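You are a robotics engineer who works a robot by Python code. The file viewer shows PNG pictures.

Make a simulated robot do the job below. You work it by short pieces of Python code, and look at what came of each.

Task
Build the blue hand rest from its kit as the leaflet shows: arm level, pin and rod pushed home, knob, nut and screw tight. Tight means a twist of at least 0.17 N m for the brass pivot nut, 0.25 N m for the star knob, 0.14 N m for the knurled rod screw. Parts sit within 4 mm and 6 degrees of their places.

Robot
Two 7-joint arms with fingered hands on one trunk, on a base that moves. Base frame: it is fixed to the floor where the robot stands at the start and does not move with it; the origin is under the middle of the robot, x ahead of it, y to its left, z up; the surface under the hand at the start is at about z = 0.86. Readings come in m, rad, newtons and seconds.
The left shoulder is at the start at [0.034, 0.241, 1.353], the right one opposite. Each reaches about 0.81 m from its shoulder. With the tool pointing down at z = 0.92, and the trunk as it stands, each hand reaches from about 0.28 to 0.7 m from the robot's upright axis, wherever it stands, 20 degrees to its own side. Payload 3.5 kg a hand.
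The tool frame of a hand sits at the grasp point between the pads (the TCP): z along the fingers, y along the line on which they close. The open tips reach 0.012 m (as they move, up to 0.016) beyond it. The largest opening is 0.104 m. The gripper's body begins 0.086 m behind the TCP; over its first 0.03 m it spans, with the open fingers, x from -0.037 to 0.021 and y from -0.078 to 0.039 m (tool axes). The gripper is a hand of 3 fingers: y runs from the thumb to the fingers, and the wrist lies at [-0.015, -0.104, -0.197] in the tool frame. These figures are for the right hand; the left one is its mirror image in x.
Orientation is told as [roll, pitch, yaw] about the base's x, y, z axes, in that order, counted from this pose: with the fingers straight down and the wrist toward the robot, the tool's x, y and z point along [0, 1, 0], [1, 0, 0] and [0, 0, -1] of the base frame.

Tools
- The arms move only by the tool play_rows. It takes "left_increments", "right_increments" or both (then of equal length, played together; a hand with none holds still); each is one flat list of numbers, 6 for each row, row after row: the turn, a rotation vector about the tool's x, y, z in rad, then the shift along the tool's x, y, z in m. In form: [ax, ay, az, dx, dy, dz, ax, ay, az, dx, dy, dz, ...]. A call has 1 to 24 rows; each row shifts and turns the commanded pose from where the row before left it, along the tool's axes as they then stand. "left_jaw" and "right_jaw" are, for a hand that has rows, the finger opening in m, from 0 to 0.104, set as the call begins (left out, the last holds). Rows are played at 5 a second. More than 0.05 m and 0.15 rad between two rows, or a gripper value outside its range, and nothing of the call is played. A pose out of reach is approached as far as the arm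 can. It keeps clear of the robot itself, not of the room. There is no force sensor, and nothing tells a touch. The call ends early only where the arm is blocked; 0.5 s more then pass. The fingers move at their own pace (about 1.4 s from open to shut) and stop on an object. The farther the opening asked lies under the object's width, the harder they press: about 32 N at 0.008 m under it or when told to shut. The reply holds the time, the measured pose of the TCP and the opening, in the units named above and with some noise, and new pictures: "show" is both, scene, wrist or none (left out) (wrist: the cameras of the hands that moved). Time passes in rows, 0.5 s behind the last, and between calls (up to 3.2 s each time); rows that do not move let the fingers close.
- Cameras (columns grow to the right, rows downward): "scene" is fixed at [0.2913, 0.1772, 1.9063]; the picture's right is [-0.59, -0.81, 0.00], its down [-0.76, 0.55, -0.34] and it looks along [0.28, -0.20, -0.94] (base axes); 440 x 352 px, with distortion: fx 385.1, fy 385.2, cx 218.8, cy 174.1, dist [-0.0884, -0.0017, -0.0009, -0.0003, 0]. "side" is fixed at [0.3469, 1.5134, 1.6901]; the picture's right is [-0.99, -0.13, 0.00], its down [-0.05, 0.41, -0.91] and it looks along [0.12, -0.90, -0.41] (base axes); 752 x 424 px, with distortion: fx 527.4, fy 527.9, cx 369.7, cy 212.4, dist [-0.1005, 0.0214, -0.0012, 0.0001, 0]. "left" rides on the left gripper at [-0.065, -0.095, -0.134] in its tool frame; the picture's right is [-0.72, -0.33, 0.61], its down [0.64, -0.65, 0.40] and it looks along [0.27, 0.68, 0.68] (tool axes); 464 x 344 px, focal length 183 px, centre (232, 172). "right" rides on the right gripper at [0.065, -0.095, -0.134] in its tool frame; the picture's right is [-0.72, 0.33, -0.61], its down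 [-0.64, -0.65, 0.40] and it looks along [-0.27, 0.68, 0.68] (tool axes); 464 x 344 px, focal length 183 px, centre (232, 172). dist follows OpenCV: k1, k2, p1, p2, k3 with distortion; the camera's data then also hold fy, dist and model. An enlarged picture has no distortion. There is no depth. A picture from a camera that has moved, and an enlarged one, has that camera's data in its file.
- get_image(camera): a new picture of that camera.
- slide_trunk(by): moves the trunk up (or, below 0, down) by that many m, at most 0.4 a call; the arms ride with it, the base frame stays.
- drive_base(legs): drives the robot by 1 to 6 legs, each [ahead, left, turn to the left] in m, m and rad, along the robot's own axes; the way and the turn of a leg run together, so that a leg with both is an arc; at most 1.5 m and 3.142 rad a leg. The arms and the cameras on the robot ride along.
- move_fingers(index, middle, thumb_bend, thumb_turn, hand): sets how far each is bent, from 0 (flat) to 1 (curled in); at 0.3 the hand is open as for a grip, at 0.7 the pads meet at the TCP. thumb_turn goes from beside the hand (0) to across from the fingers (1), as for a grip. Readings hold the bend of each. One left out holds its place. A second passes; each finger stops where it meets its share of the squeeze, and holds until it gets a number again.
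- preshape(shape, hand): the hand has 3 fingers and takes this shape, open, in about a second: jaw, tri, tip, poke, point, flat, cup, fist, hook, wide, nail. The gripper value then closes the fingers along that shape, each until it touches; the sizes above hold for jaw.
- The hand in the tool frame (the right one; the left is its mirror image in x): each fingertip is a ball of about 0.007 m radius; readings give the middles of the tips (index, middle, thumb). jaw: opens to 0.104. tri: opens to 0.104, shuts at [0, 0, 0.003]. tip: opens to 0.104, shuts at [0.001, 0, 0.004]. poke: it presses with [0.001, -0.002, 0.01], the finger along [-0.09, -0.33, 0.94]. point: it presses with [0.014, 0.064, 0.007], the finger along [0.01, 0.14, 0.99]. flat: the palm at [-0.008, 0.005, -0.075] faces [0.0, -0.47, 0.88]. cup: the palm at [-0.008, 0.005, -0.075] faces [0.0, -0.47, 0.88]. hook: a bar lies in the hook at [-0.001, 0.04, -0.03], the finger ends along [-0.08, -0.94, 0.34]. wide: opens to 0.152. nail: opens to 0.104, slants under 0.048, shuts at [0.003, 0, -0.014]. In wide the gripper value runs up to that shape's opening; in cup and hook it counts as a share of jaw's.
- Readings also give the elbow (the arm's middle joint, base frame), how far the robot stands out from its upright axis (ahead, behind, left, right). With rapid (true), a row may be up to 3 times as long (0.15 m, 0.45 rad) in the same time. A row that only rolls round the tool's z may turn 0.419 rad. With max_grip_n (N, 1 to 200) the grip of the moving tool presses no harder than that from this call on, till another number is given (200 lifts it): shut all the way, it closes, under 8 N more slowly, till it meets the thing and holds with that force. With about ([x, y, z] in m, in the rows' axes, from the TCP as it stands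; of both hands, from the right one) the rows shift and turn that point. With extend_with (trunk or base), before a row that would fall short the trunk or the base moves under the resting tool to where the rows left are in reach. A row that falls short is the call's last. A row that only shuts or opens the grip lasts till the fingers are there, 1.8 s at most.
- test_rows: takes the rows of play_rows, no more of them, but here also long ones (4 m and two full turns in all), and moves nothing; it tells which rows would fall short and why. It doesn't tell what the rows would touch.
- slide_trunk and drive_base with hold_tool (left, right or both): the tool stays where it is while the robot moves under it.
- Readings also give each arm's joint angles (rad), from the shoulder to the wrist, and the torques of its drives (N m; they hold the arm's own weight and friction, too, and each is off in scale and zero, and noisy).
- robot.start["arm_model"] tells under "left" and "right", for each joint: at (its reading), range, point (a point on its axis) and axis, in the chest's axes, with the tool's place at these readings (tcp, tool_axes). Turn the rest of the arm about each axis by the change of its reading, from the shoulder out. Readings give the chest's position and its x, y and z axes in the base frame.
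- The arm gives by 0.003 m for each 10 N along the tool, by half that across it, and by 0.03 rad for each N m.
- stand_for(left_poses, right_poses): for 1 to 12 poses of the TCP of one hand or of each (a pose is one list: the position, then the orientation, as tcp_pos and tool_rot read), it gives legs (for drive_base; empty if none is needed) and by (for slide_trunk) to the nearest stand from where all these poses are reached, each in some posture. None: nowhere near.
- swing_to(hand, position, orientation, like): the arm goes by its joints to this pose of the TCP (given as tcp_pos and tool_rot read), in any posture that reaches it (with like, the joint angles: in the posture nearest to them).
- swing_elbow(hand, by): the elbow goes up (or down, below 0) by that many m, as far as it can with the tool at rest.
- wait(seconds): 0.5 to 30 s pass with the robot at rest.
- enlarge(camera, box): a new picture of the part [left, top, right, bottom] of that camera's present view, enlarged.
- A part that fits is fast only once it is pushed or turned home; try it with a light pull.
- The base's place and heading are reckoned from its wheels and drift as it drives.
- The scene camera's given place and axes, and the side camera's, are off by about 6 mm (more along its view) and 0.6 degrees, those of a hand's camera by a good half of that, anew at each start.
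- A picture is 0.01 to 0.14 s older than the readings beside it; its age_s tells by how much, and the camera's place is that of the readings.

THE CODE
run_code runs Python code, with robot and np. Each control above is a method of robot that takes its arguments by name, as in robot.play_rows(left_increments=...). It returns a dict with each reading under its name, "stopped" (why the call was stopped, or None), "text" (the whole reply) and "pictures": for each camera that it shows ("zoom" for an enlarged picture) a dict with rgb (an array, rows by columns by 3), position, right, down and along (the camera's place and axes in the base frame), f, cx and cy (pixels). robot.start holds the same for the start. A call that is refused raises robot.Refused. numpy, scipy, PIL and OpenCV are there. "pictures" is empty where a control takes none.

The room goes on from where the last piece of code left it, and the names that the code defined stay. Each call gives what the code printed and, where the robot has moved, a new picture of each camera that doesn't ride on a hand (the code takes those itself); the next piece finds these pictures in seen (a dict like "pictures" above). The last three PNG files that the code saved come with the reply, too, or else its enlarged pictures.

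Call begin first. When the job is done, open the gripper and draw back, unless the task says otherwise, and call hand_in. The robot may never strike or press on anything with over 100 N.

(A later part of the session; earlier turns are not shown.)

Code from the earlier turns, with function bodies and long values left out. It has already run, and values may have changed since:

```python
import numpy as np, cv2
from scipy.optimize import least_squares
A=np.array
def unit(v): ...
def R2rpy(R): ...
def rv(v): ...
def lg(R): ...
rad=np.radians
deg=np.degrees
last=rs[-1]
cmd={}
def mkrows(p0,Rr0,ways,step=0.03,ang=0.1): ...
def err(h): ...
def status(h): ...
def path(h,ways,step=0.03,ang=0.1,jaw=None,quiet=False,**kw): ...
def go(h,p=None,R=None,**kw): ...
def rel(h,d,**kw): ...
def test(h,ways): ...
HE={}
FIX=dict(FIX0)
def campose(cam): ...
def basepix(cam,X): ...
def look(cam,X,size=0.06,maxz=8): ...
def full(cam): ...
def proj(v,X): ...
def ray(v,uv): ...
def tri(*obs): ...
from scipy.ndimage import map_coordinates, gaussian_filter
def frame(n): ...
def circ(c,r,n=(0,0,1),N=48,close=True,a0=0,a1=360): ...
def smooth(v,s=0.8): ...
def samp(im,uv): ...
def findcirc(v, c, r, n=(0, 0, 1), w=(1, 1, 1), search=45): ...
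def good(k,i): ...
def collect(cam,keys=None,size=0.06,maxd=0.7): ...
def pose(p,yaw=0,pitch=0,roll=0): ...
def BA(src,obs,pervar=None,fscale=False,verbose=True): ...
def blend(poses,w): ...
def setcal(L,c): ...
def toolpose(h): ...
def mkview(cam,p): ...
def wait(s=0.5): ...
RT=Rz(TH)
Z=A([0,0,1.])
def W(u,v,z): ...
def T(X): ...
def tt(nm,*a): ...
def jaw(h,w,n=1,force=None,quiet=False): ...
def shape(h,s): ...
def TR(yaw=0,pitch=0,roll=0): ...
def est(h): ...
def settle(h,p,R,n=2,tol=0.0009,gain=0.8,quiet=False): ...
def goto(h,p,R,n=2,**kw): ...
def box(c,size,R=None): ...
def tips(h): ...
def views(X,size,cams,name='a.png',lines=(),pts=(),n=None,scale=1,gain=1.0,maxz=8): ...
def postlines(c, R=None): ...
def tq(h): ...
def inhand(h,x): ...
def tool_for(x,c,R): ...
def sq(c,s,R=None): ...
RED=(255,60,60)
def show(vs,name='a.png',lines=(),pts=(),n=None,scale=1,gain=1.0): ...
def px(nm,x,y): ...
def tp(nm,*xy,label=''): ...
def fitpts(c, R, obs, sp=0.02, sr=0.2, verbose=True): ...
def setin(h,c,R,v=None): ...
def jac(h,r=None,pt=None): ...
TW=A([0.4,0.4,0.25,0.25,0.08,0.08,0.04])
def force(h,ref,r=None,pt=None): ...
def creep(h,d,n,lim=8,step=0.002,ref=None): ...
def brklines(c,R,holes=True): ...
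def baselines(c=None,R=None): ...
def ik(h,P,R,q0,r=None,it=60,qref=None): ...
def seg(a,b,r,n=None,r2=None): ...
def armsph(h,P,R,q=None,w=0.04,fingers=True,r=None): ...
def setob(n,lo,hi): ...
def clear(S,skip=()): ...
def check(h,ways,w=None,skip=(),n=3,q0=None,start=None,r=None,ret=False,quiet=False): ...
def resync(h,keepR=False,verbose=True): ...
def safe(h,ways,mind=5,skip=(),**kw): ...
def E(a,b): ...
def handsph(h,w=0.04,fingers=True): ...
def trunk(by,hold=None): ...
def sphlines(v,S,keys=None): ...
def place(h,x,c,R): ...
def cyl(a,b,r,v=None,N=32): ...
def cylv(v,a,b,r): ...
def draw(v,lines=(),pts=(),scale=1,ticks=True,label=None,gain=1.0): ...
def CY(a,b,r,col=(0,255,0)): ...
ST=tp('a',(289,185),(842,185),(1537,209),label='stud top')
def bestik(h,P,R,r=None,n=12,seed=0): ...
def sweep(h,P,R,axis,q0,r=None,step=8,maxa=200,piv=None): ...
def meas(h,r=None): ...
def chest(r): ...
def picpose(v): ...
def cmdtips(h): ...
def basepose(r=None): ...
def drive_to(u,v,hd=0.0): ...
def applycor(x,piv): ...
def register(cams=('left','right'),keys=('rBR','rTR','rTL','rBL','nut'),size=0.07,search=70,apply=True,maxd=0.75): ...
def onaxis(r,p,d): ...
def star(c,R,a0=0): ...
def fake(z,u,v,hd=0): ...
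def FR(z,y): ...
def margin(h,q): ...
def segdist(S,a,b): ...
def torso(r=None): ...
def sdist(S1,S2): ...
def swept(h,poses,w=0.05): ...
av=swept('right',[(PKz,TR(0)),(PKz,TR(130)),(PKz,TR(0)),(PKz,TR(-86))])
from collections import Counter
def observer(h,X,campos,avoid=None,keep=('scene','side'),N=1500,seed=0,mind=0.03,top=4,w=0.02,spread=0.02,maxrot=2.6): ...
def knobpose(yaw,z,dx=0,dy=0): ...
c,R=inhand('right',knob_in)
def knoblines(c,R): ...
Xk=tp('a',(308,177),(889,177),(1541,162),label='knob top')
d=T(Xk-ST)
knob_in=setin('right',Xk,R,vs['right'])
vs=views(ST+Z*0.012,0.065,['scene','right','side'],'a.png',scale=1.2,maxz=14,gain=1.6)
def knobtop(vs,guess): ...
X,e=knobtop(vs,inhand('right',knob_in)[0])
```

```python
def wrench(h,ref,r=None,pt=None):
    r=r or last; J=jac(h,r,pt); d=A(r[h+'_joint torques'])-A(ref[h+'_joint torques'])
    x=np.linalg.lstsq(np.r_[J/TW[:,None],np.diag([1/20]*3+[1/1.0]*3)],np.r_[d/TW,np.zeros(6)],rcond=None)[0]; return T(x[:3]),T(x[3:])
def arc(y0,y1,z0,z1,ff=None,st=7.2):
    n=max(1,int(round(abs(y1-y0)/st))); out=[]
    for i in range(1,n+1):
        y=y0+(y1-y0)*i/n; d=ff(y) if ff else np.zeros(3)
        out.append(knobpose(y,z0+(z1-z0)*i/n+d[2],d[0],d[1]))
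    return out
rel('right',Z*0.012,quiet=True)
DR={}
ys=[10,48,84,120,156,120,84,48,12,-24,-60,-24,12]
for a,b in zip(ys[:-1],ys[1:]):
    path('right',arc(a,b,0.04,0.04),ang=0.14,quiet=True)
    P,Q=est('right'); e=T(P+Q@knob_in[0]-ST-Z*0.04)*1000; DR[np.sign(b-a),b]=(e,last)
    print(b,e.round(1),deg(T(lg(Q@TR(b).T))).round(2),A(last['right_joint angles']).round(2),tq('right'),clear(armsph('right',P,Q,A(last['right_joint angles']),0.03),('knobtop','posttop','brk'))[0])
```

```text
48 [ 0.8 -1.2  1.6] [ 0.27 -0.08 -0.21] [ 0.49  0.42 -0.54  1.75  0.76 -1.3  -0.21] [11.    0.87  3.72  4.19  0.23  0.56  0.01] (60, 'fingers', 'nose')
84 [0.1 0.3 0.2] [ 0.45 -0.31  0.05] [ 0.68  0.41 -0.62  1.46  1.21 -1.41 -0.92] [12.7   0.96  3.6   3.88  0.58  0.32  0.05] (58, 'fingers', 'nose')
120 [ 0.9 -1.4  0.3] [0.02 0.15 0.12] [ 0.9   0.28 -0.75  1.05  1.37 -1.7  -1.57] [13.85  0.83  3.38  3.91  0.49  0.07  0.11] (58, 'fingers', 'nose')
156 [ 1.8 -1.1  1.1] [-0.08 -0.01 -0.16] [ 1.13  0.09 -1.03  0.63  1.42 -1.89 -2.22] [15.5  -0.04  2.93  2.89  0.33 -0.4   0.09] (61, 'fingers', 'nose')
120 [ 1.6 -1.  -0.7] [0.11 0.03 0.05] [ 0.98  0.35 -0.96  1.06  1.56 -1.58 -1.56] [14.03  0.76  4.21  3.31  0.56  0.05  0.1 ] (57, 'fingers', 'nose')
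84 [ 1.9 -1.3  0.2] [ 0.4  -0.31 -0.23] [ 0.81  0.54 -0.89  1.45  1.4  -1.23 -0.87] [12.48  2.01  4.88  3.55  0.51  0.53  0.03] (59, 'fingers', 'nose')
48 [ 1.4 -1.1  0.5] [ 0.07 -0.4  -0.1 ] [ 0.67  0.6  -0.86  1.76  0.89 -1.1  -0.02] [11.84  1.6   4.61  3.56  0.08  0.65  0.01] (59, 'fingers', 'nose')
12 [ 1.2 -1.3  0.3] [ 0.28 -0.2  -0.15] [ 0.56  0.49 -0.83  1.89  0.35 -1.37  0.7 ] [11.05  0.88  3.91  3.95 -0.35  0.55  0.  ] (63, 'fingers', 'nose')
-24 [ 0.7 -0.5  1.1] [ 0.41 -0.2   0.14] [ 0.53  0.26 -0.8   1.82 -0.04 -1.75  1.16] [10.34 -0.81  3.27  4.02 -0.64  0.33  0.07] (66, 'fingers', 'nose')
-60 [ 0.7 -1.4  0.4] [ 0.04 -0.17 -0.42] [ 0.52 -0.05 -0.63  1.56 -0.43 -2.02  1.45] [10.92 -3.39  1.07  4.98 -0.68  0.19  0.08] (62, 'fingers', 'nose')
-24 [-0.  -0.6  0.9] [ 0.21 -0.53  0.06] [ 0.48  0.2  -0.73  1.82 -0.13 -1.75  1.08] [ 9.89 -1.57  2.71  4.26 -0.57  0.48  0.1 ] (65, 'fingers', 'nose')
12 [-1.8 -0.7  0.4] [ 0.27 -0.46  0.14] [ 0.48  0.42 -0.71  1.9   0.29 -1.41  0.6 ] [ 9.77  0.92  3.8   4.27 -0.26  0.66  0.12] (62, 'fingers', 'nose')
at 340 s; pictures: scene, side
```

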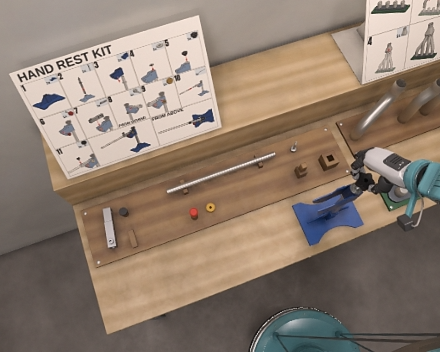

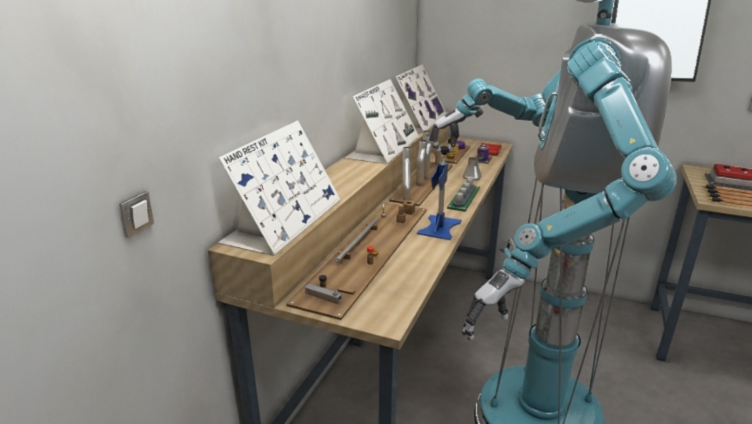

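```python
FF=A([-0.0009,0.0011,-0.0004]); ff=lambda y:FF
path('right',arc(12,162,0.04,0.034,ff),ang=0.14,quiet=True); path('right',arc(162,156,0.034,0.0275,ff,st=2),ang=0.14,quiet=True); wait()
c,R=inhand('right',knob_in); print(T(c-ST)*1000)
vs=views(ST+Z*0.010,0.065,['scene','right','side'],'a.png',scale=1.2,maxz=14,gain=1.6)
show(vs,'b.png',scale=1.2,gain=1.6,lines=knoblines(c,R)+[CY(ST-Z*0.0005,ST-Z*0.015,0.0039,RED)])
try: X,e=knobtop(vs,c); print(T(X-ST)*1000,e)
except Exception as ex: print(ex)
```

```text
[-0.328  -0.2504 26.4499]
scene skip {'score': 21.524384850697167, 'rms': 0.8280915570065565, 'r': np.float64(0.004622583290590037), 'off': array([-6.6661, 14.4891])}
[-1.0464  0.4829 24.4332] [0.25, 0.25]
at 346 s; pictures: scene, side, a.png, b.png
```

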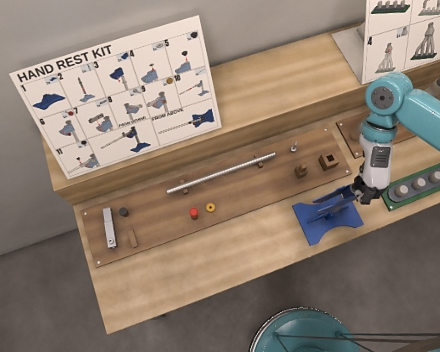

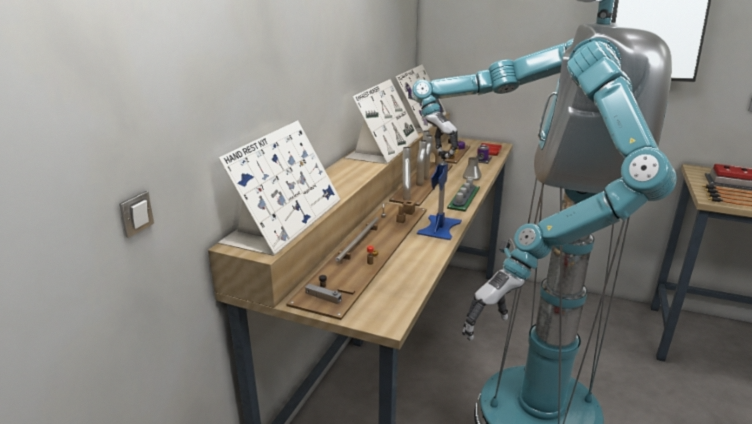

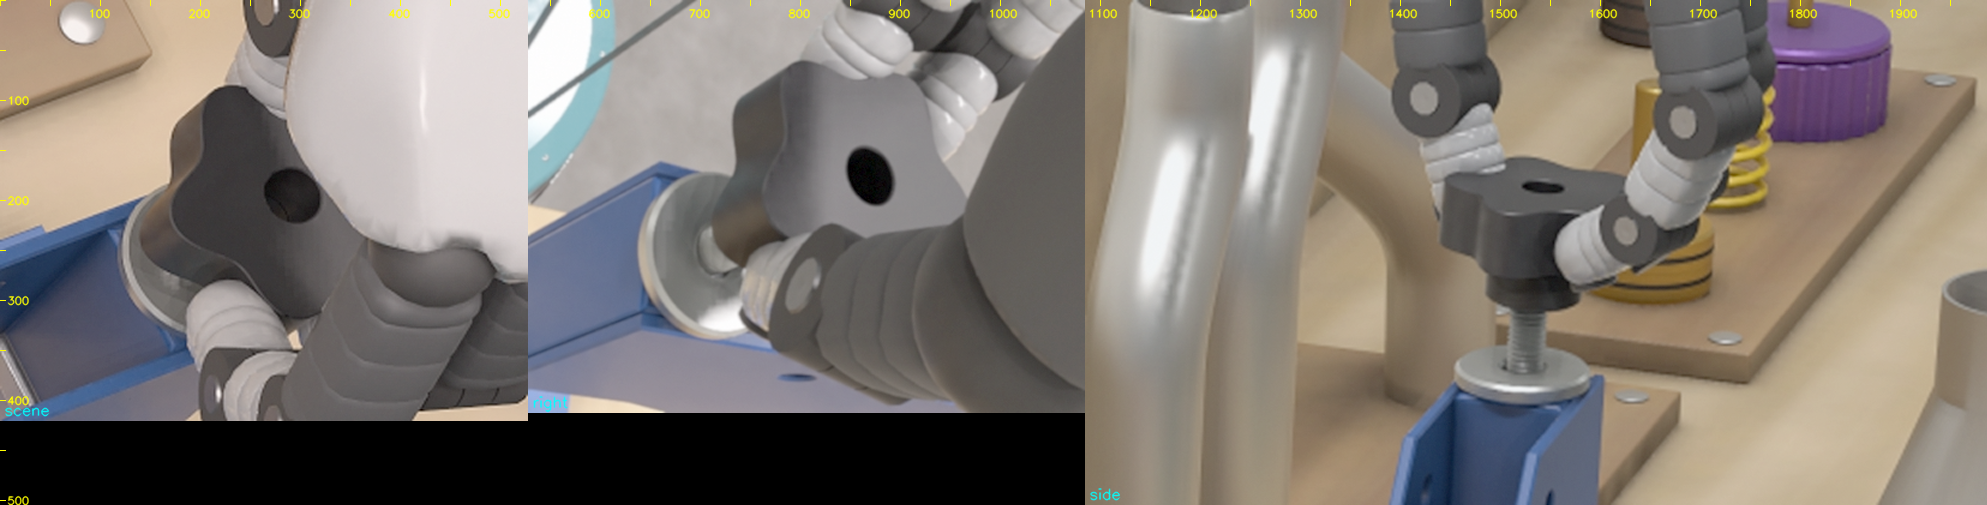

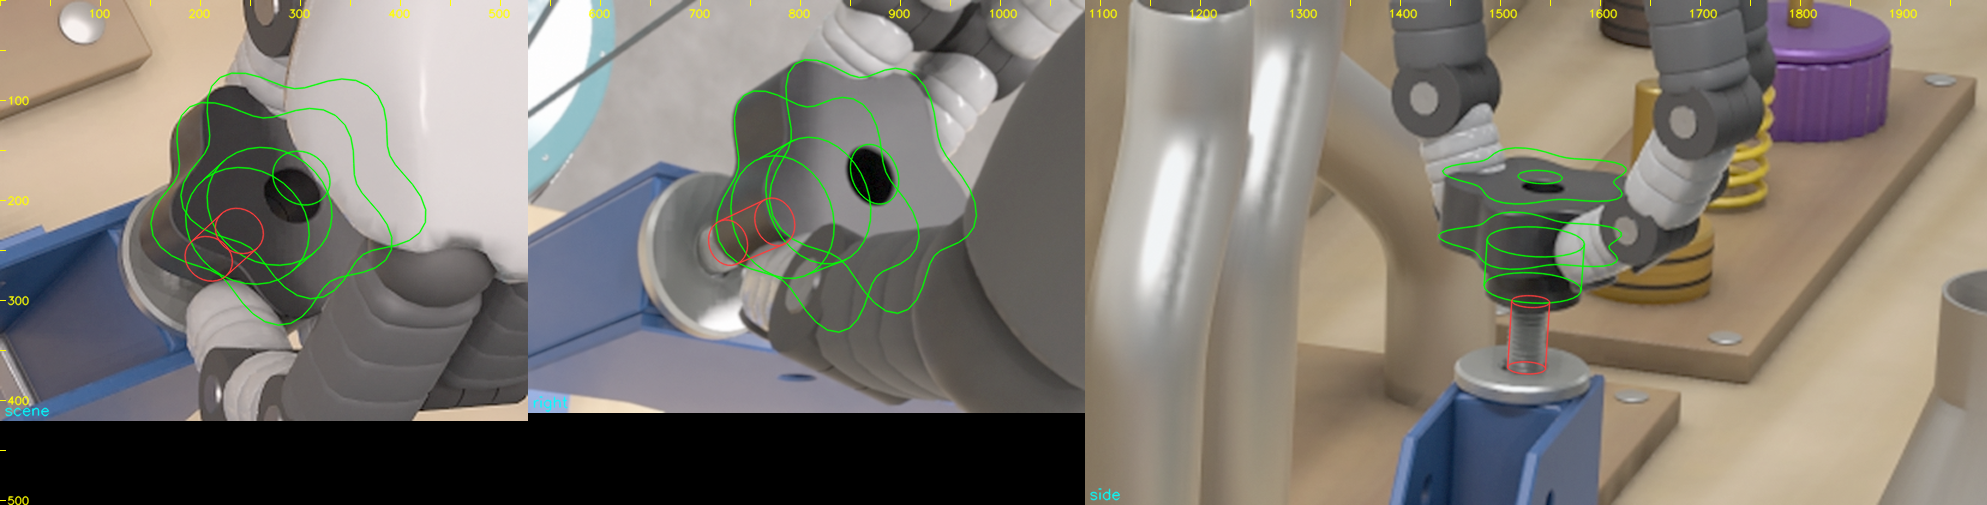

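```python
def occluded(X,o,S):
    if S is None: return np.zeros(len(X),bool)
    d=o-X; L=np.linalg.norm(d,axis=1)[:,None]; d=d/L
    t=np.einsum('nsk,nk->ns',S[None,:,:3]-X[:,None],d); 
    dist=np.linalg.norm(S[None,:,:3]-(X[:,None]+t[...,None]*d[:,None]),axis=2)
    return ((dist<S[None,:,3])&(t>0)&(t<L-0.035)).any(1)
def handS(h,grow=0.0):
    S=armsph(h,*toolpose(h),A(last[h+'_joint angles']),last[h+'_width']); S=np.concatenate([S[k] for k in S if k!='cam']); S[:,3]+=grow; return S
def edgefit(c,R,model,vs,S=None,ranges=(0.0025,0.0012,0.0007,0.0005),sp=0.005,sr=0.08,name=None,gain=1.4,gam=0.6,scale=1.2,shift={}):
    # model(o_part) -> list of polylines (part frame) that are visible from the camera place o_part
    for rg in ranges:
        data=[]
        for cam,v in vs.items():
            if 'g' not in v: v['g']=gaussian_filter((255*(v['rgb']/255.)**gam).astype(np.float32),(1.0,1.0,0))
            H,Wd=v['rgb'].shape[:2]
            for Lp in model(R.T@(v['o']-c)):
                Lp=A(Lp); M=(Lp[1:]+Lp[:-1])/2; X=c+M@RT.T@RT@R.T; uv=proj(v,X); tg=np.diff(proj(v,c+Lp@R.T),axis=0)
                ln=np.linalg.norm(tg,axis=1); nrm=np.c_[tg[:,1],-tg[:,0]]/(ln[:,None]+1e-9); mm=((X-v['o'])@v['R'][:,2])/v['f']
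                ok=(uv[:,0]>4)&(uv[:,0]<Wd-4)&(uv[:,1]>4)&(uv[:,1]<H-4)&~occluded(X,v['o'],S)&(ln>0.5)
                if not ok.any(): continue
                M,uv,nrm,mm,ln=M[ok],uv[ok],nrm[ok],mm[ok],ln[ok]; k=max(2.0,rg/mm.mean()); ts=np.linspace(-k,k,int(k*4)+1)
                Q=uv[:,None]+ts[None,:,None]*nrm[:,None]
                g=np.linalg.norm(samp(v['g'],Q+nrm[:,None])-samp(v['g'],Q-nrm[:,None]),axis=2)
                pk=np.zeros_like(g,bool); pk[:,1:-1]=(g[:,1:-1]>=g[:,:-2])&(g[:,1:-1]>=g[:,2:])
                sc=np.sqrt(g)*pk*np.exp(-0.5*(ts/k)**2); j=sc.argmax(1); gg=g[np.arange(len(j)),j]; w=np.clip((gg-3)/10,0,1)*(sc.max(1)>0)*np.sqrt(np.clip(ln/6,0,1))
                data.append((v,M,uv+ts[j][:,None]*nrm,nrm,mm,w))
        def res(x):
            cc=c+x[:3]*1e-3; RR=rv(x[3:]*1e-3)@R
            return np.concatenate([((proj(v,cc+M@RR.T)-t)*n).sum(1)*mm*1000*w/0.25 for v,M,t,n,mm,w in data]+[x[:3]*1e-3/sp,x[3:]*1e-3/A(sr)])
        s=least_squares(res,np.zeros(6),loss='cauchy',f_scale=max(1,rg/0.0008)); c=c+s.x[:3]*1e-3; R=rv(s.x[3:]*1e-3)@R
    if name:
        vv={}
        for cam,v in vs.items():
            im=draw(v,[c+A(L)@R.T for L in model(R.T@(v['o']-c))],scale=1,ticks=False,gain=gain)
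            for v2,M,t,n,mm,w in data:
                if v2 is v:
                    for p,ww in zip(t,w):
                        if ww>0.3: cv2.circle(im,(int(p[0]),int(p[1])),1,(255,0,0),-1)
            vv[cam]=dict(v,rgb=im)
        show(vv,name,scale=scale)
    return c,R
def split(P,ok):
    out=[];cur=[]
    for p,k in zip(P,ok):
        if k: cur.append(p)
        else:
            if len(cur)>1: out.append(A(cur))
            cur=[]
    if len(cur)>1: out.append(A(cur))
    return out
def lin(a,b,d=0.0015):
    a,b=A(a,float),A(b,float); return a+(b-a)*np.linspace(0,1,max(2,int(np.linalg.norm(b-a)/d)+1))[:,None]
def cylmodel(o,z0,z1,r,top=True,bot=True,sil=True):
    # cylinder about the part's z, z0<z1
    t=np.linspace(0,2*np.pi,49); ring=np.c_[r*np.cos(t),r*np.sin(t),0*t]; front=(ring[:,:2]*(o[:2]-ring[:,:2])).sum(1)>0; out=[]
    if top: out+=split(ring+[0,0,z1],front|(o[2]>z1))
    if bot: out+=split(ring+[0,0,z0],front|(o[2]<z0))
    if sil:
        d=unit([o[0],o[1],0]); s=A([-d[1],d[0],0])*r
        out+=[lin(k*s+[0,0,z0],k*s+[0,0,z1]) for k in(1,-1)]
    return out
def knobmodel(o):
    P=star(np.zeros(3),np.eye(3)); tg=np.gradient(P,axis=0); n=np.c_[tg[:,1],-tg[:,0]]
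    front=((n*(o[:2]-P[:,:2])).sum(1)>0)&(P[:,:2]@unit(o[:2])>0.004)
    out=[P,circ([0,0,0],0.0045,N=24)]+split(P-[0,0,0.014],front)
    el=np.arctan2(o[2],np.hypot(*o[:2]))
    if el<rad(30): out+=cylmodel(o,-0.024,-0.018,0.01,top=False)
    return out
def tilt(R): return deg(T(R[:,2])[:2]).round(2)
for sub in [['scene','side'],['right'],['scene','right','side']]:
    c1,R1=edgefit(c+W(-0.0007,0.0007,-0.002)*(sub!=['right']),R,knobmodel,{k:vs[k] for k in sub},handS('right'),name='a.png')
    print(sub,T(c1-ST)*1000,'axis leans (u,v) deg',tilt(R1),'hub',T(c1-R1[:,2]*0.024-ST)*1000)
```

```text
['scene', 'side'] [-2.0693  1.7691 24.9925] axis leans (u,v) deg [-1.87  0.03] hub [-1.2852  1.7545  1.0053]
['right'] [-0.3026 -0.4842 25.6227] axis leans (u,v) deg [-1.76 -0.62] hub [ 0.4345 -0.2241  1.6354]
['scene', 'right', 'side'] [-0.8587  0.3871 24.5426] axis leans (u,v) deg [-1.4   0.25] hub [-0.2725  0.282   0.55  ]
at 346 s; pictures: a.png
```

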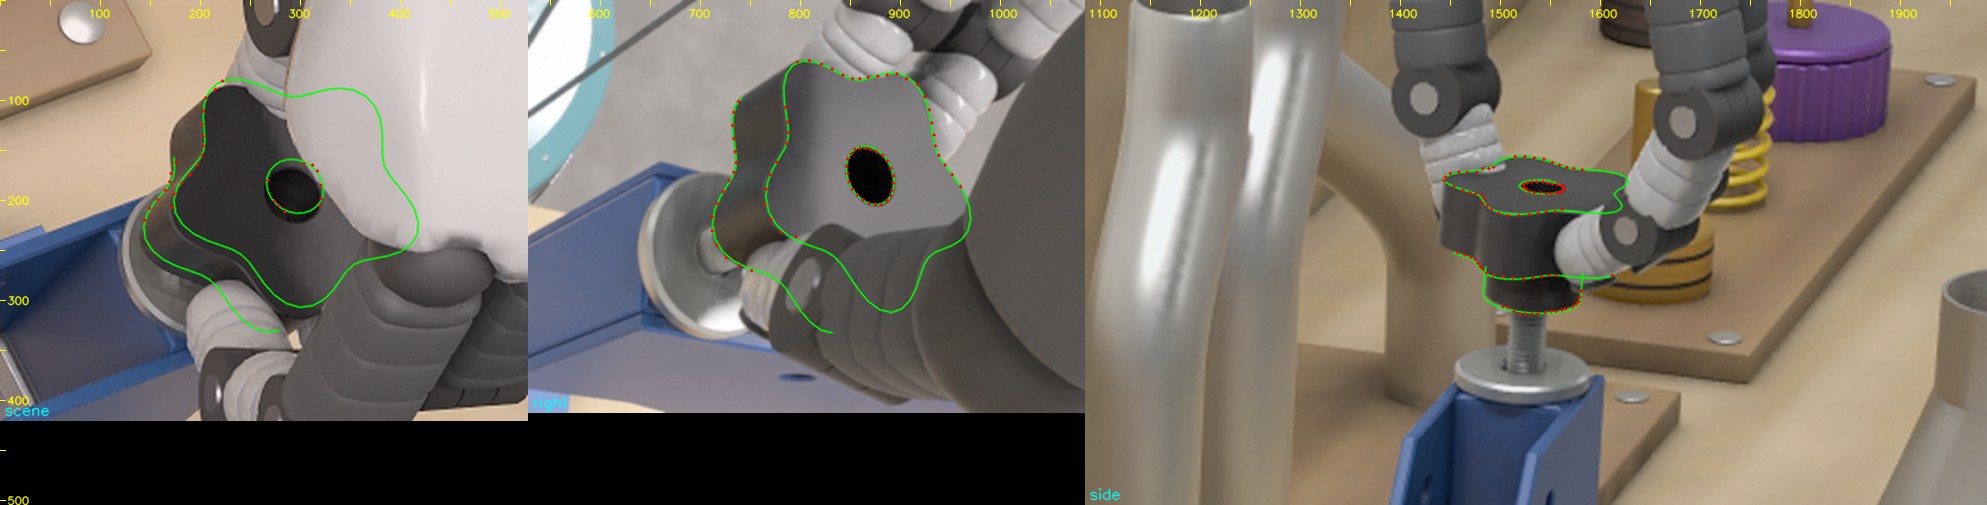

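```python
def knobfit(cams=('right','side'),name='a.png',guess=None,size=0.065):
    c,R=guess or inhand('right',knob_in)
    vs={k:look(k,c-Z*0.012,size,14) for k in cams}
    c1,R1=edgefit(c,R,knobmodel,vs,handS('right'),name=name,ranges=(0.004,0.0025,0.0012,0.0007,0.0005))
    print('knob top',(T(c1-ST)*1000).round(1),'leans',tilt(R1),'hub',(T(c1-R1[:,2]*0.024-ST)*1000).round(1),'yaw',deg(np.arctan2(*T(R1[:,0])[1::-1])).round(1))
    return c1,R1,vs
rel('right',W(0.0007,0,-0.0007),quiet=True); ref=last
creep('right',-Z*0.001,7,lim=3.5,step=0.001,ref=ref)
c1,R1,vs=knobfit(('scene','right','side')); print(last['right_fingertips'])
```

```text
[ 0.3732 -0.143   1.1348] lag [ 0.8 -2.5 -0.8] F [0.1 0.2 0.3] w 0.0237
[ 0.3732 -0.1431  1.1337] lag [ 0.7 -2.6 -0.9] F [-0.4  0.4 -0.6] w 0.0237
[ 0.3736 -0.1414  1.1332] lag [ 1.1 -0.9 -0.3] F [0.1 0.9 0.3] w 0.0237
[ 0.3733 -0.1419  1.1317] lag [ 0.9 -1.4 -0.9] F [-0.3  0.8 -0.9] w 0.024
[ 0.3733 -0.142   1.1317] lag [ 0.9 -1.5  0.1] F [-0.4  0.7 -0.2] w 0.0236
[ 0.3728 -0.1412  1.1305] lag [ 0.4 -0.8 -0.1] F [-0.5  1.1 -0.2] w 0.0236
[ 0.3732 -0.1417  1.1303] lag [ 0.8 -1.2  0.8] F [-0.5  1.4 -0.2] w 0.0236
knob top [-0.1  0.7 18.2] leans [-0.49  1.27] hub [ 0.1  0.1 -5.8] yaw 154.8
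[[0.0077, 0.0158, 0.0042], [-0.0078, 0.0171, 0.0023], [-0.0003, -0.02, 0.0033]]
at 350 s; pictures: scene, side, a.png
```

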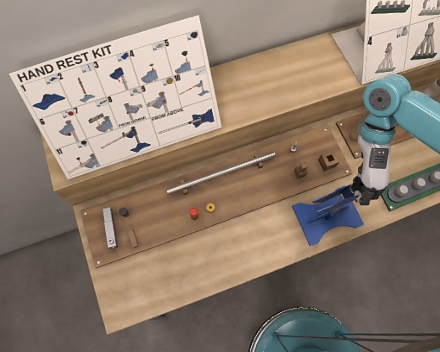

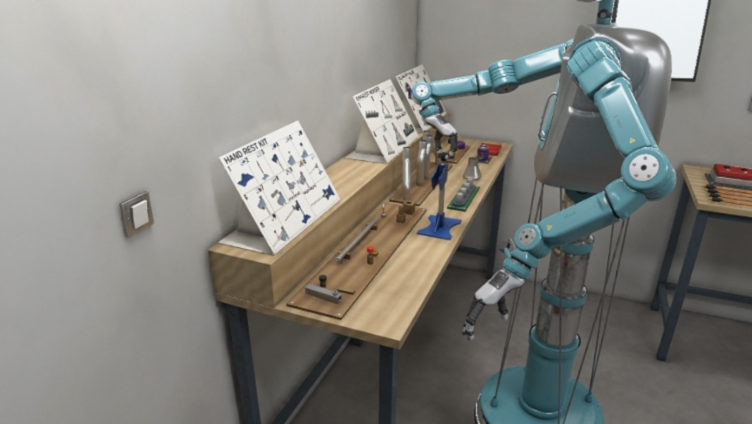

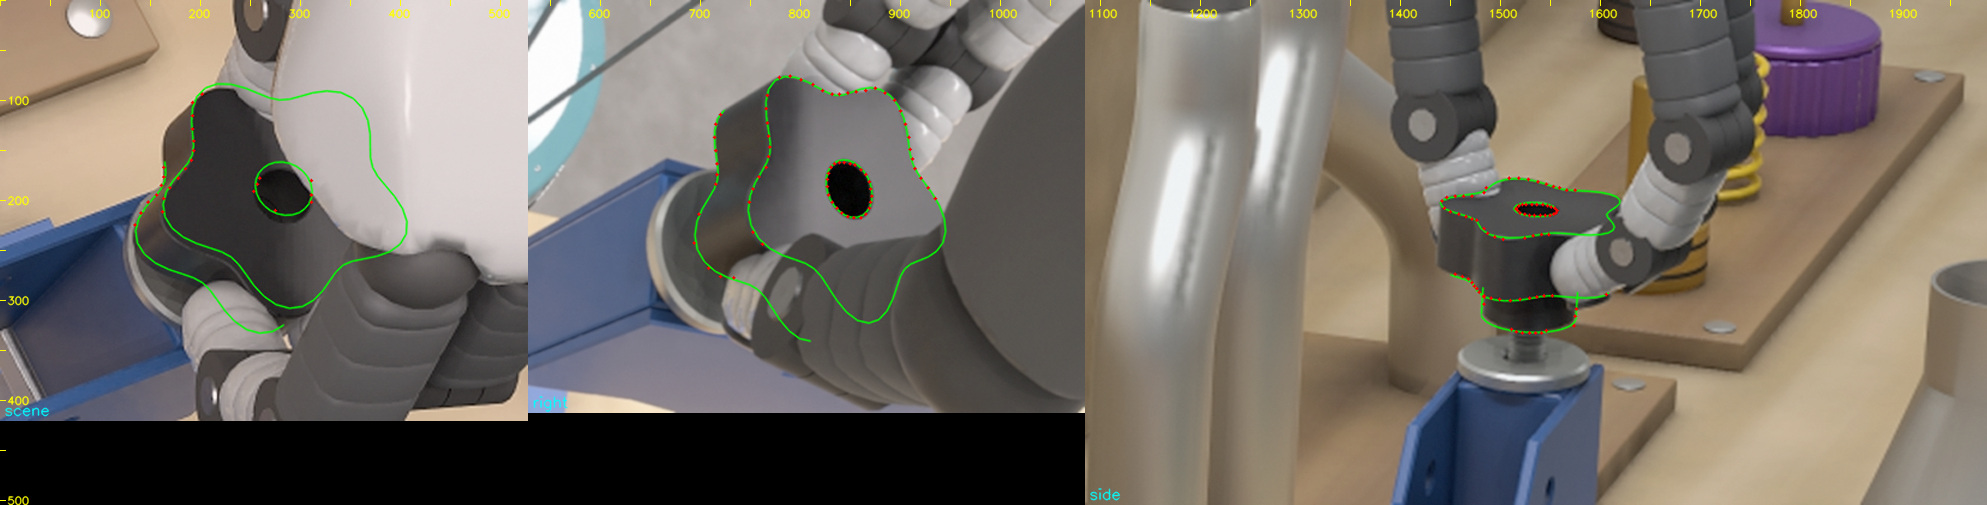

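```python
creep('right',-Z*0.001,7,lim=3.0,step=0.001,ref=ref)
c1,R1,vs=knobfit(); print(last['right_fingertips']); print(setin('right',c1,R1,vs['right'])[0])
```

```text
[ 0.3733 -0.1423  1.1283] lag [ 0.8 -1.8 -0.2] F [-0.5  0.6 -1. ] w 0.0236
[ 0.3728 -0.1419  1.1276] lag [ 0.4 -1.5  0. ] F [-1.1  1.  -0.1] w 0.0236
[ 0.3725 -0.143   1.1263] lag [ 0.1 -2.5 -0.2] F [-1.4  0.6  0.2] w 0.0236
[ 0.372  -0.1428  1.1248] lag [-0.4 -2.4 -0.7] F [-0.3  1.6 -0. ] w 0.0234
[ 0.3722 -0.1422  1.1243] lag [-0.2 -1.7 -0.2] F [-0.1  2.3 -2.5] w 0.0233
[ 0.3721 -0.1424  1.1239] lag [-0.4 -1.9  0.4] F [ 0.3  1.8 -5.1] w 0.0233
knob top [-0.3 -1.4 13.7] leans [0.77 0.92] hub [ -0.7  -1.8 -10.3] yaw 153.7
[[0.0077, 0.0158, 0.0042], [-0.0078, 0.0171, 0.0023], [0.0005, -0.0206, 0.0026]]
[ 0.0004 -0.0029 -0.0044]
at 353 s; pictures: scene, side, a.png
```

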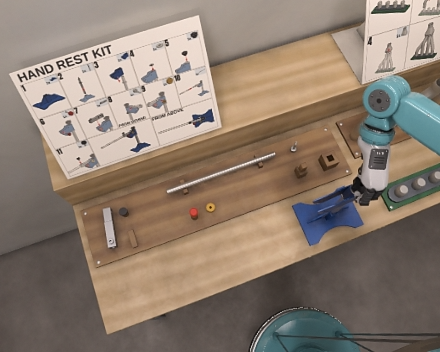

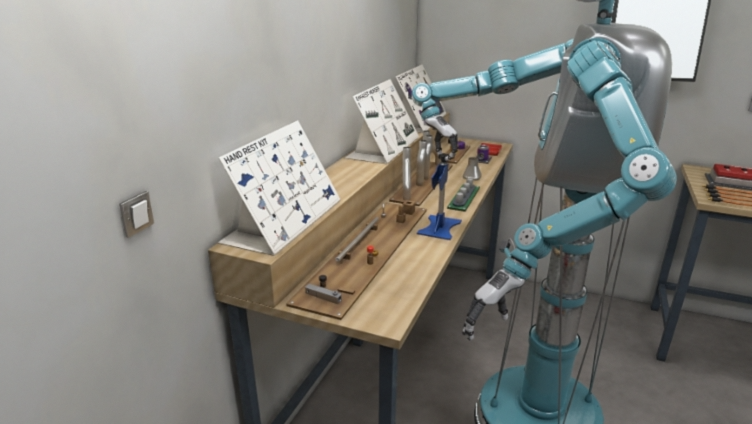

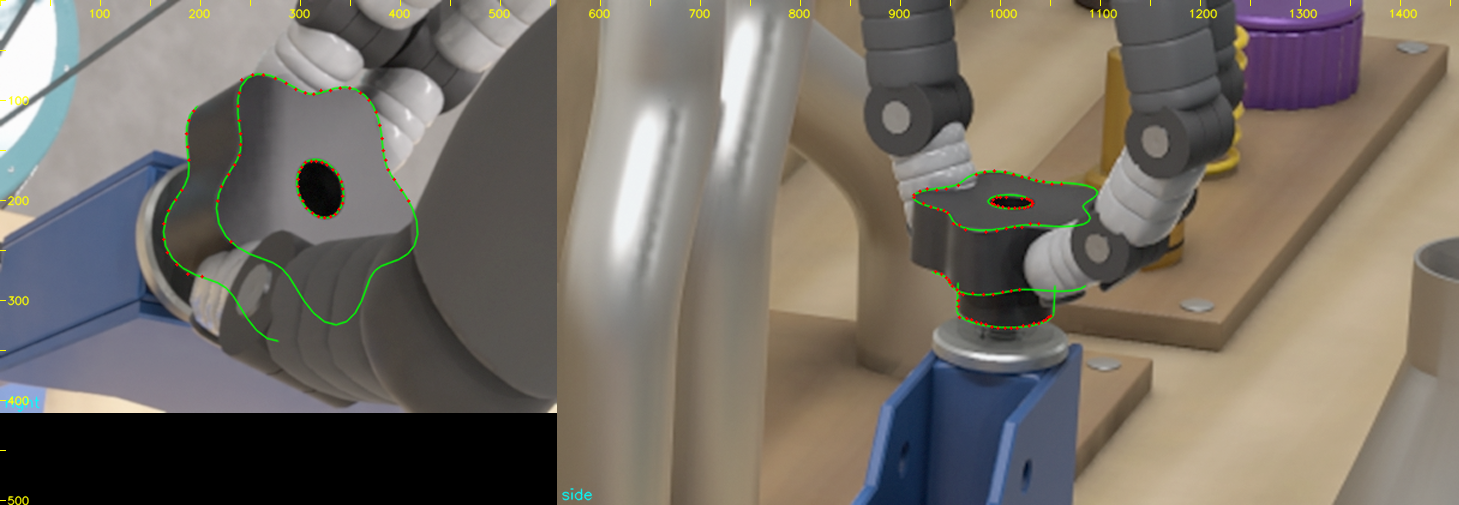

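```python
P,Q=cmd['right']; d=T(P+Q@knob_in[0]-ST); print(d*1000)
zc=d[2]-FF[2]   # height that arc() must be given for the present command
FF=A([-0.0005,0.0011,-0.0004])
def kline(b,key=None):
    P,Q=est('right'); e=T(P+Q@knob_in[0]-ST)*1000; F,M=wrench('right',DR[-1,b][1],pt=P) if (-1,b) in DR else (np.zeros(3),np.zeros(3))
    print(b,'knob',e.round(1),'lag z',round((P-cmd['right'][0])[2]*1000,1),'yaw lag',round(deg(lg(Q@cmd['right'][1].T))[2],2),'F',F.round(1),'M',M.round(2),'w',last['right_width'],tq('right')[4:])
    return F,M
ys=[156,120,84,48,12,-24,-60]
for a,b in zip(ys[:-1],ys[1:]):
    z1=zc-0.00013-(0.0004 if a>20 else 0)
    path('right',arc(a,b,zc,z1,ff),ang=0.14,quiet=True); zc=z1
    F,M=kline(b)
    if b in(84,12,-60): c1,R1,vs=knobfit(name={84:'a.png',12:'b.png',-60:'c.png'}[b])
    if abs(M[2])>0.35 or np.linalg.norm(F)>14: break
```

```text
[-0.2  1.1 13.4]
120 knob [-1.5 -1.5 14.3] lag z 1.5 yaw lag 0.16 F [-0.4  1.6 -2.9] M [-0.   -0.05 -0.04] w 0.0228 [0.55 0.26 0.08]
84 knob [ 0.8  0.2 14.3] lag z 2.0 yaw lag -0.24 F [ 0.   1.8 -3.6] M [-0.23 -0.07 -0.12] w 0.0228 [0.23 0.5  0.06]
knob top [ 1.1 -0.7 14.3] leans [-0.66  0.38] hub [ 1.3 -0.8 -9.7] yaw 84.2
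48 knob [ 0.5  0.4 14.2] lag z 2.4 yaw lag -0.04 F [-5.2 -0.9 -3.6] M [ 0.29 -1.06 -0.53] w 0.0229 [0.02 0.37 0.1 ]
at 357 s; pictures: scene, side, a.png
```

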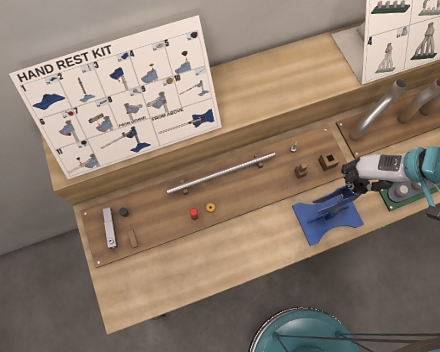

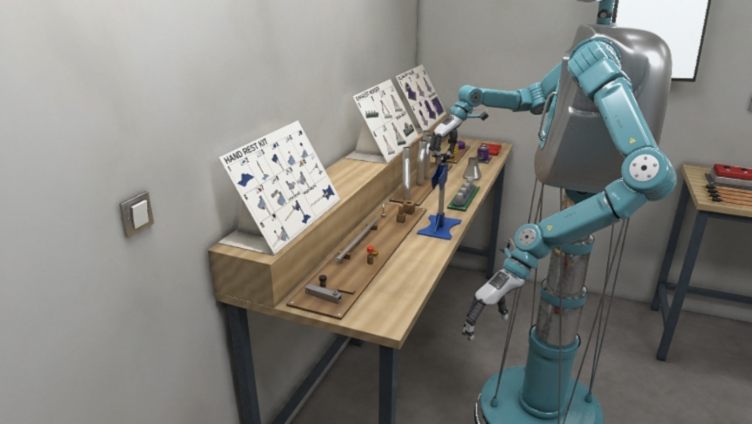

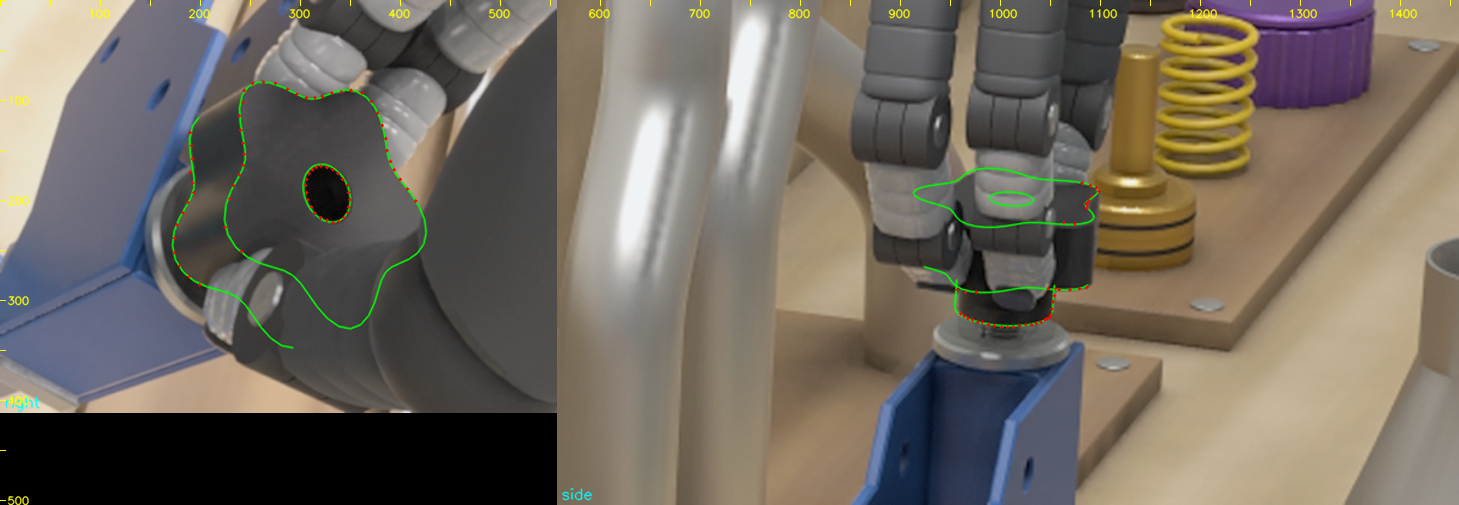

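```python
def gapview(): 
    return look('side',ST-Z*0.012,0.03,16)
GV=[gapview()]
ys=[48,12,-24,-60]
for a,b in zip(ys[:-1],ys[1:]):
    z1=zc-0.00013
    path('right',arc(a,b,zc,z1,ff),ang=0.14,quiet=True); zc=z1
    F,M=kline(b); GV.append(gapview())
c1,R1,vs=knobfit(name='b.png')
show({i:v for i,v in enumerate(GV)},'a.png',n=2,gain=1.5)
```

```text
12 knob [-0.7  0.5 13.5] lag z 1.8 yaw lag -0.09 F [-2.6  2.2 -4.1] M [-0.18 -0.55 -0.36] w 0.0236 [-0.04  0.34  0.14]
-24 knob [ 0.3  1.1 13.7] lag z 2.2 yaw lag -0.13 F [-2.7  1.2 -4.2] M [-0.03 -0.44 -0.  ] w 0.0237 [-0.08  0.12  0.08]
-60 knob [-0.7  1.6 12.7] lag z 1.2 yaw lag 0.12 F [ 1.8  0.7 -4.4] M [-0.13  0.92 -0.5 ] w 0.0238 [ 0.   -0.48 -0.01]
knob top [-0.3  2.4 14.3] leans [0.74 0.02] hub [-0.6  2.4 -9.7] yaw -61.3
at 362 s; pictures: scene, side, b.png, a.png
```

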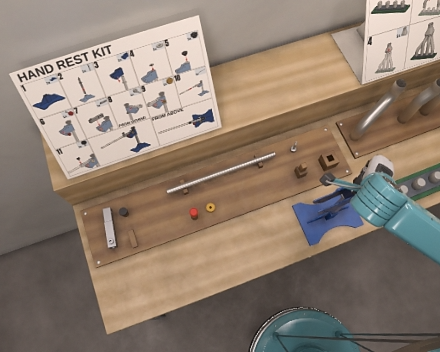

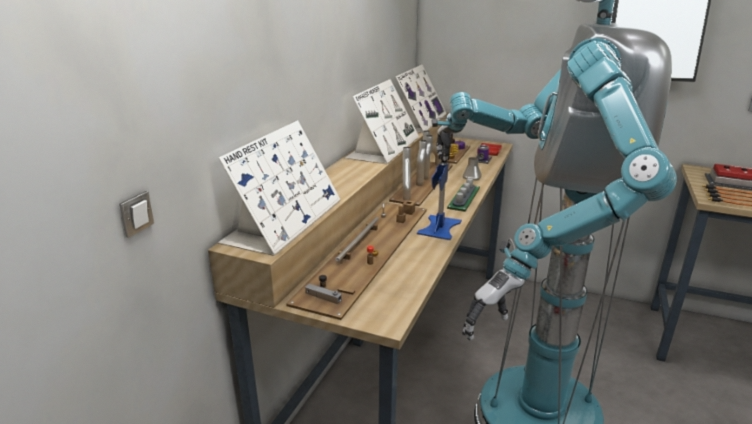

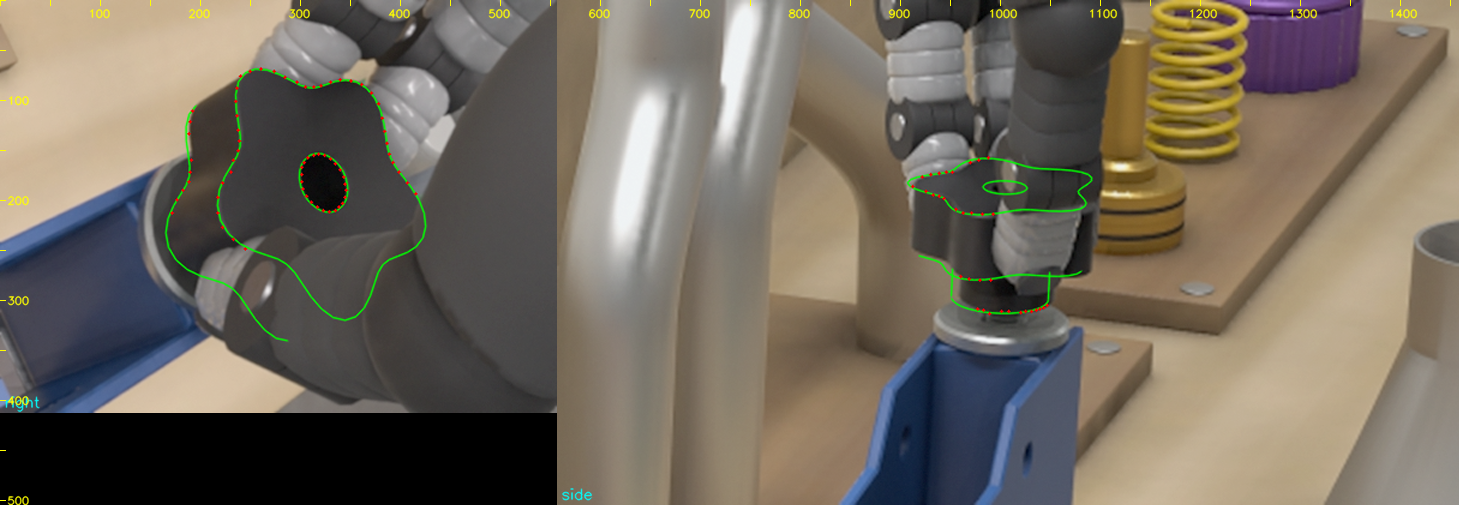

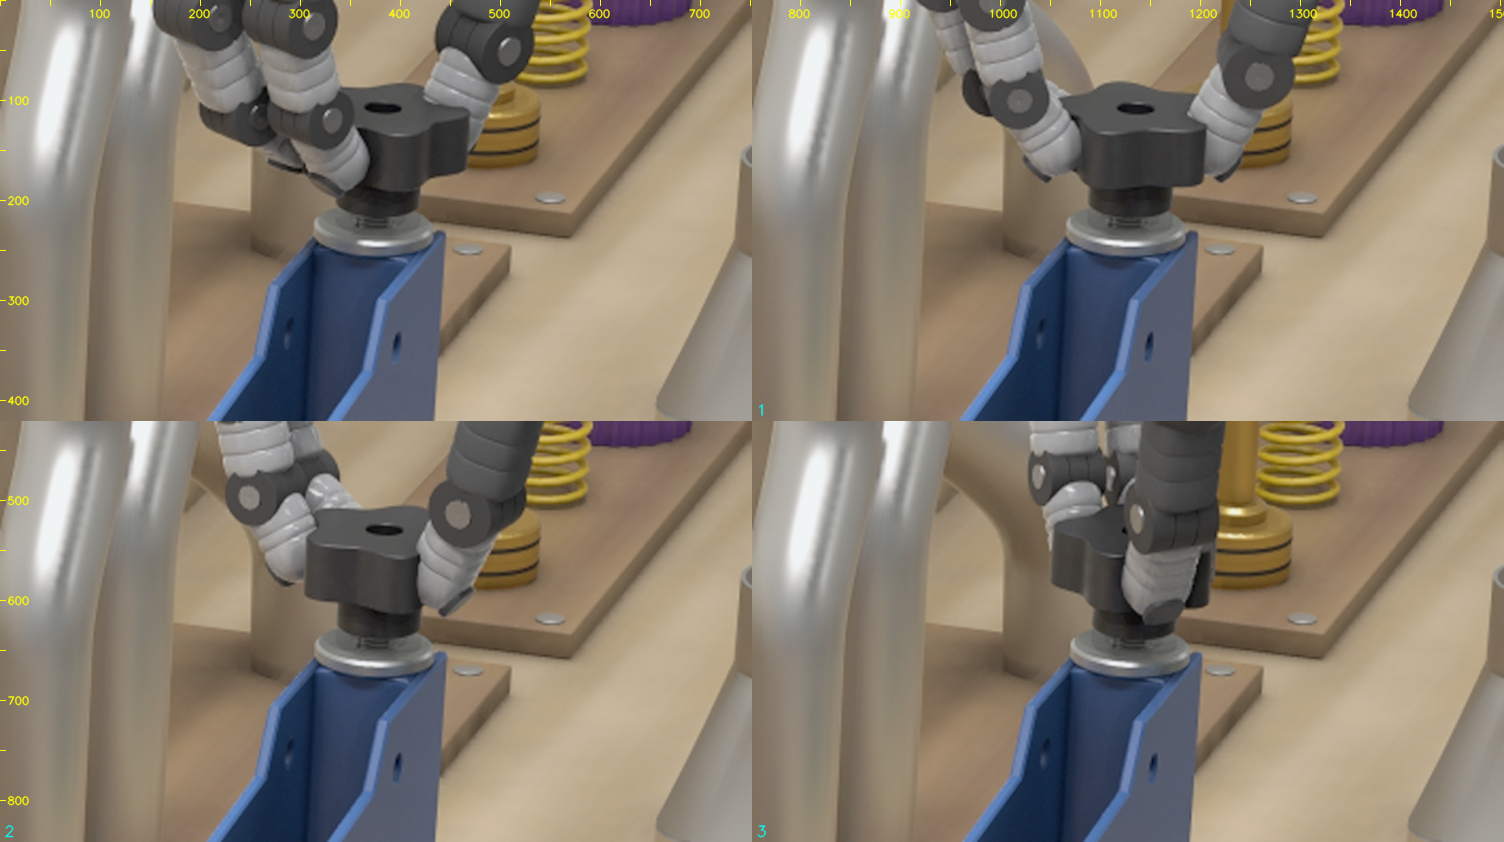

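```python
def gap(v=None):
    v=v or gapview(); g=smooth(v).mean(2); p=proj(v,ST-Z*0.015); x=int(round(p[0])); y=int(round(p[1]))
    prof=g[y-30:y+40,x-26:x+27]; prof=np.r_[prof[:,:8].T,prof[:,-8:].T].mean(0); d=np.gradient(prof)
    def pk(d,a,b):
        j=a+d[a:b].argmax(); return j+0.5*(d[j-1]-d[j+1])/(d[j-1]-2*d[j]+d[j+1])
    y2=pk(-d,38,66); y1=pk(d,8,int(y2)-16); mm=np.linalg.norm(ST-v['o'])/v['f']*1000/0.95
    return round((y2-y1)*mm,2),round(y1,1),round(y2,1)
print([gap(v) for v in GV])
def regrip(y0,y1,z):
    jaw('right',0.054,quiet=True)
    path('right',arc(y0,y1+5,z+0.002,z+0.002,ff,st=8),ang=0.149,quiet=True); path('right',arc(y1+5,y1,z+0.002,z+0.002,ff,st=3),quiet=True)
    g=gap(); jaw('right',0.04,quiet=True); jaw('right',0.0,force=15,quiet=True); return g
def stroke(z,y0=156,y1=-60,seg=72,drop=0.0008):
    ys=list(np.arange(y0,y1-1,-seg)); z0=z+0.002
    for a,b in zip(ys[:-1],ys[1:]):
        z1=z-drop*(y0-b)/(y0-y1)
        path('right',arc(a,b,z0,z1,ff),ang=0.14,quiet=True); z0=z1; kline(int(b))
    return z1
GV=[]
for i in range(2):
    print('gap open',regrip(-60,156,zc),(A(last['right_fingertips'])*1000).round(1).tolist()); GV.append(gapview())
    zc=stroke(zc); GV.append(gapview()); print('gap',gap(GV[-1]))
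c1,R1,vs=knobfit(name='b.png')
show({i:v for i,v in enumerate(GV)},'a.png',n=2,gain=1.5)
```

```text
[(np.float64(9.79), np.float64(19.9), np.float64(58.8)), (np.float64(7.13), np.float64(20.8), np.float64(49.1)), (np.float64(7.02), np.float64(20.9), np.float64(48.8)), (np.float64(6.32), np.float64(23.1), np.float64(48.2))]
gap open (np.float64(6.98), np.float64(21.2), np.float64(48.9)) [[9.6, 14.3, 4.1], [-8.1, 15.7, 4.2], [0.1, -26.8, 3.0]]
84 knob [-0.9 -0.4 14.2] lag z 3.0 yaw lag -0.46 F [-2.8 -0.4 -3.6] M [-0.14 -0.07 -0.17] w 0.0224 [ 0.32 -0.2   0.17]
12 knob [ 0.1 -1.2 13.9] lag z 3.0 yaw lag -0.49 F [-5.3  1.  -3.8] M [-0.08 -0.34 -0.28] w 0.0224 [ 0.45 -0.18  0.11]
-60 knob [-0.1 -1.5 13.3] lag z 2.6 yaw lag -0.42 F [-2.3 -0.9 -4. ] M [0.56 0.19 0.03] w 0.0226 [ 0.31 -0.32 -0.01]
gap (np.float64(5.43), np.float64(27.2), np.float64(48.8))
gap open (np.float64(6.38), np.float64(23.6), np.float64(48.9)) [[8.8, 13.5, 3.5], [-9.3, 15.0, 4.1], [-0.2, -27.8, 2.5]]
84 knob [-1.8 -0.4 13.6] lag z 3.3 yaw lag -0.63 F [-2.4 -1.  -1.4] M [-0.19  0.17 -0.04] w 0.0205 [ 0.46 -0.33  0.2 ]
12 knob [-1.4 -0.7 12.4] lag z 2.3 yaw lag -0.34 F [-9.  -1.6 -1.3] M [ 0.32 -0.63 -0.11] w 0.0201 [ 0.6  -0.28  0.08]
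-60 knob [-0.7 -1.4 12.3] lag z 2.5 yaw lag -0.4 F [-1.2  1.  -2. ] M [ 0.06  0.92 -0.44] w 0.0201 [ 0.29 -0.81 -0.09]
gap (np.float64(4.77), np.float64(29.7), np.float64(48.7))
knob top [-0.8  1.3 12.2] leans [0.01 1.15] hub [ -0.8   0.8 -11.8] yaw -62.4
at 399 s; pictures: scene, side, b.png, a.png
```

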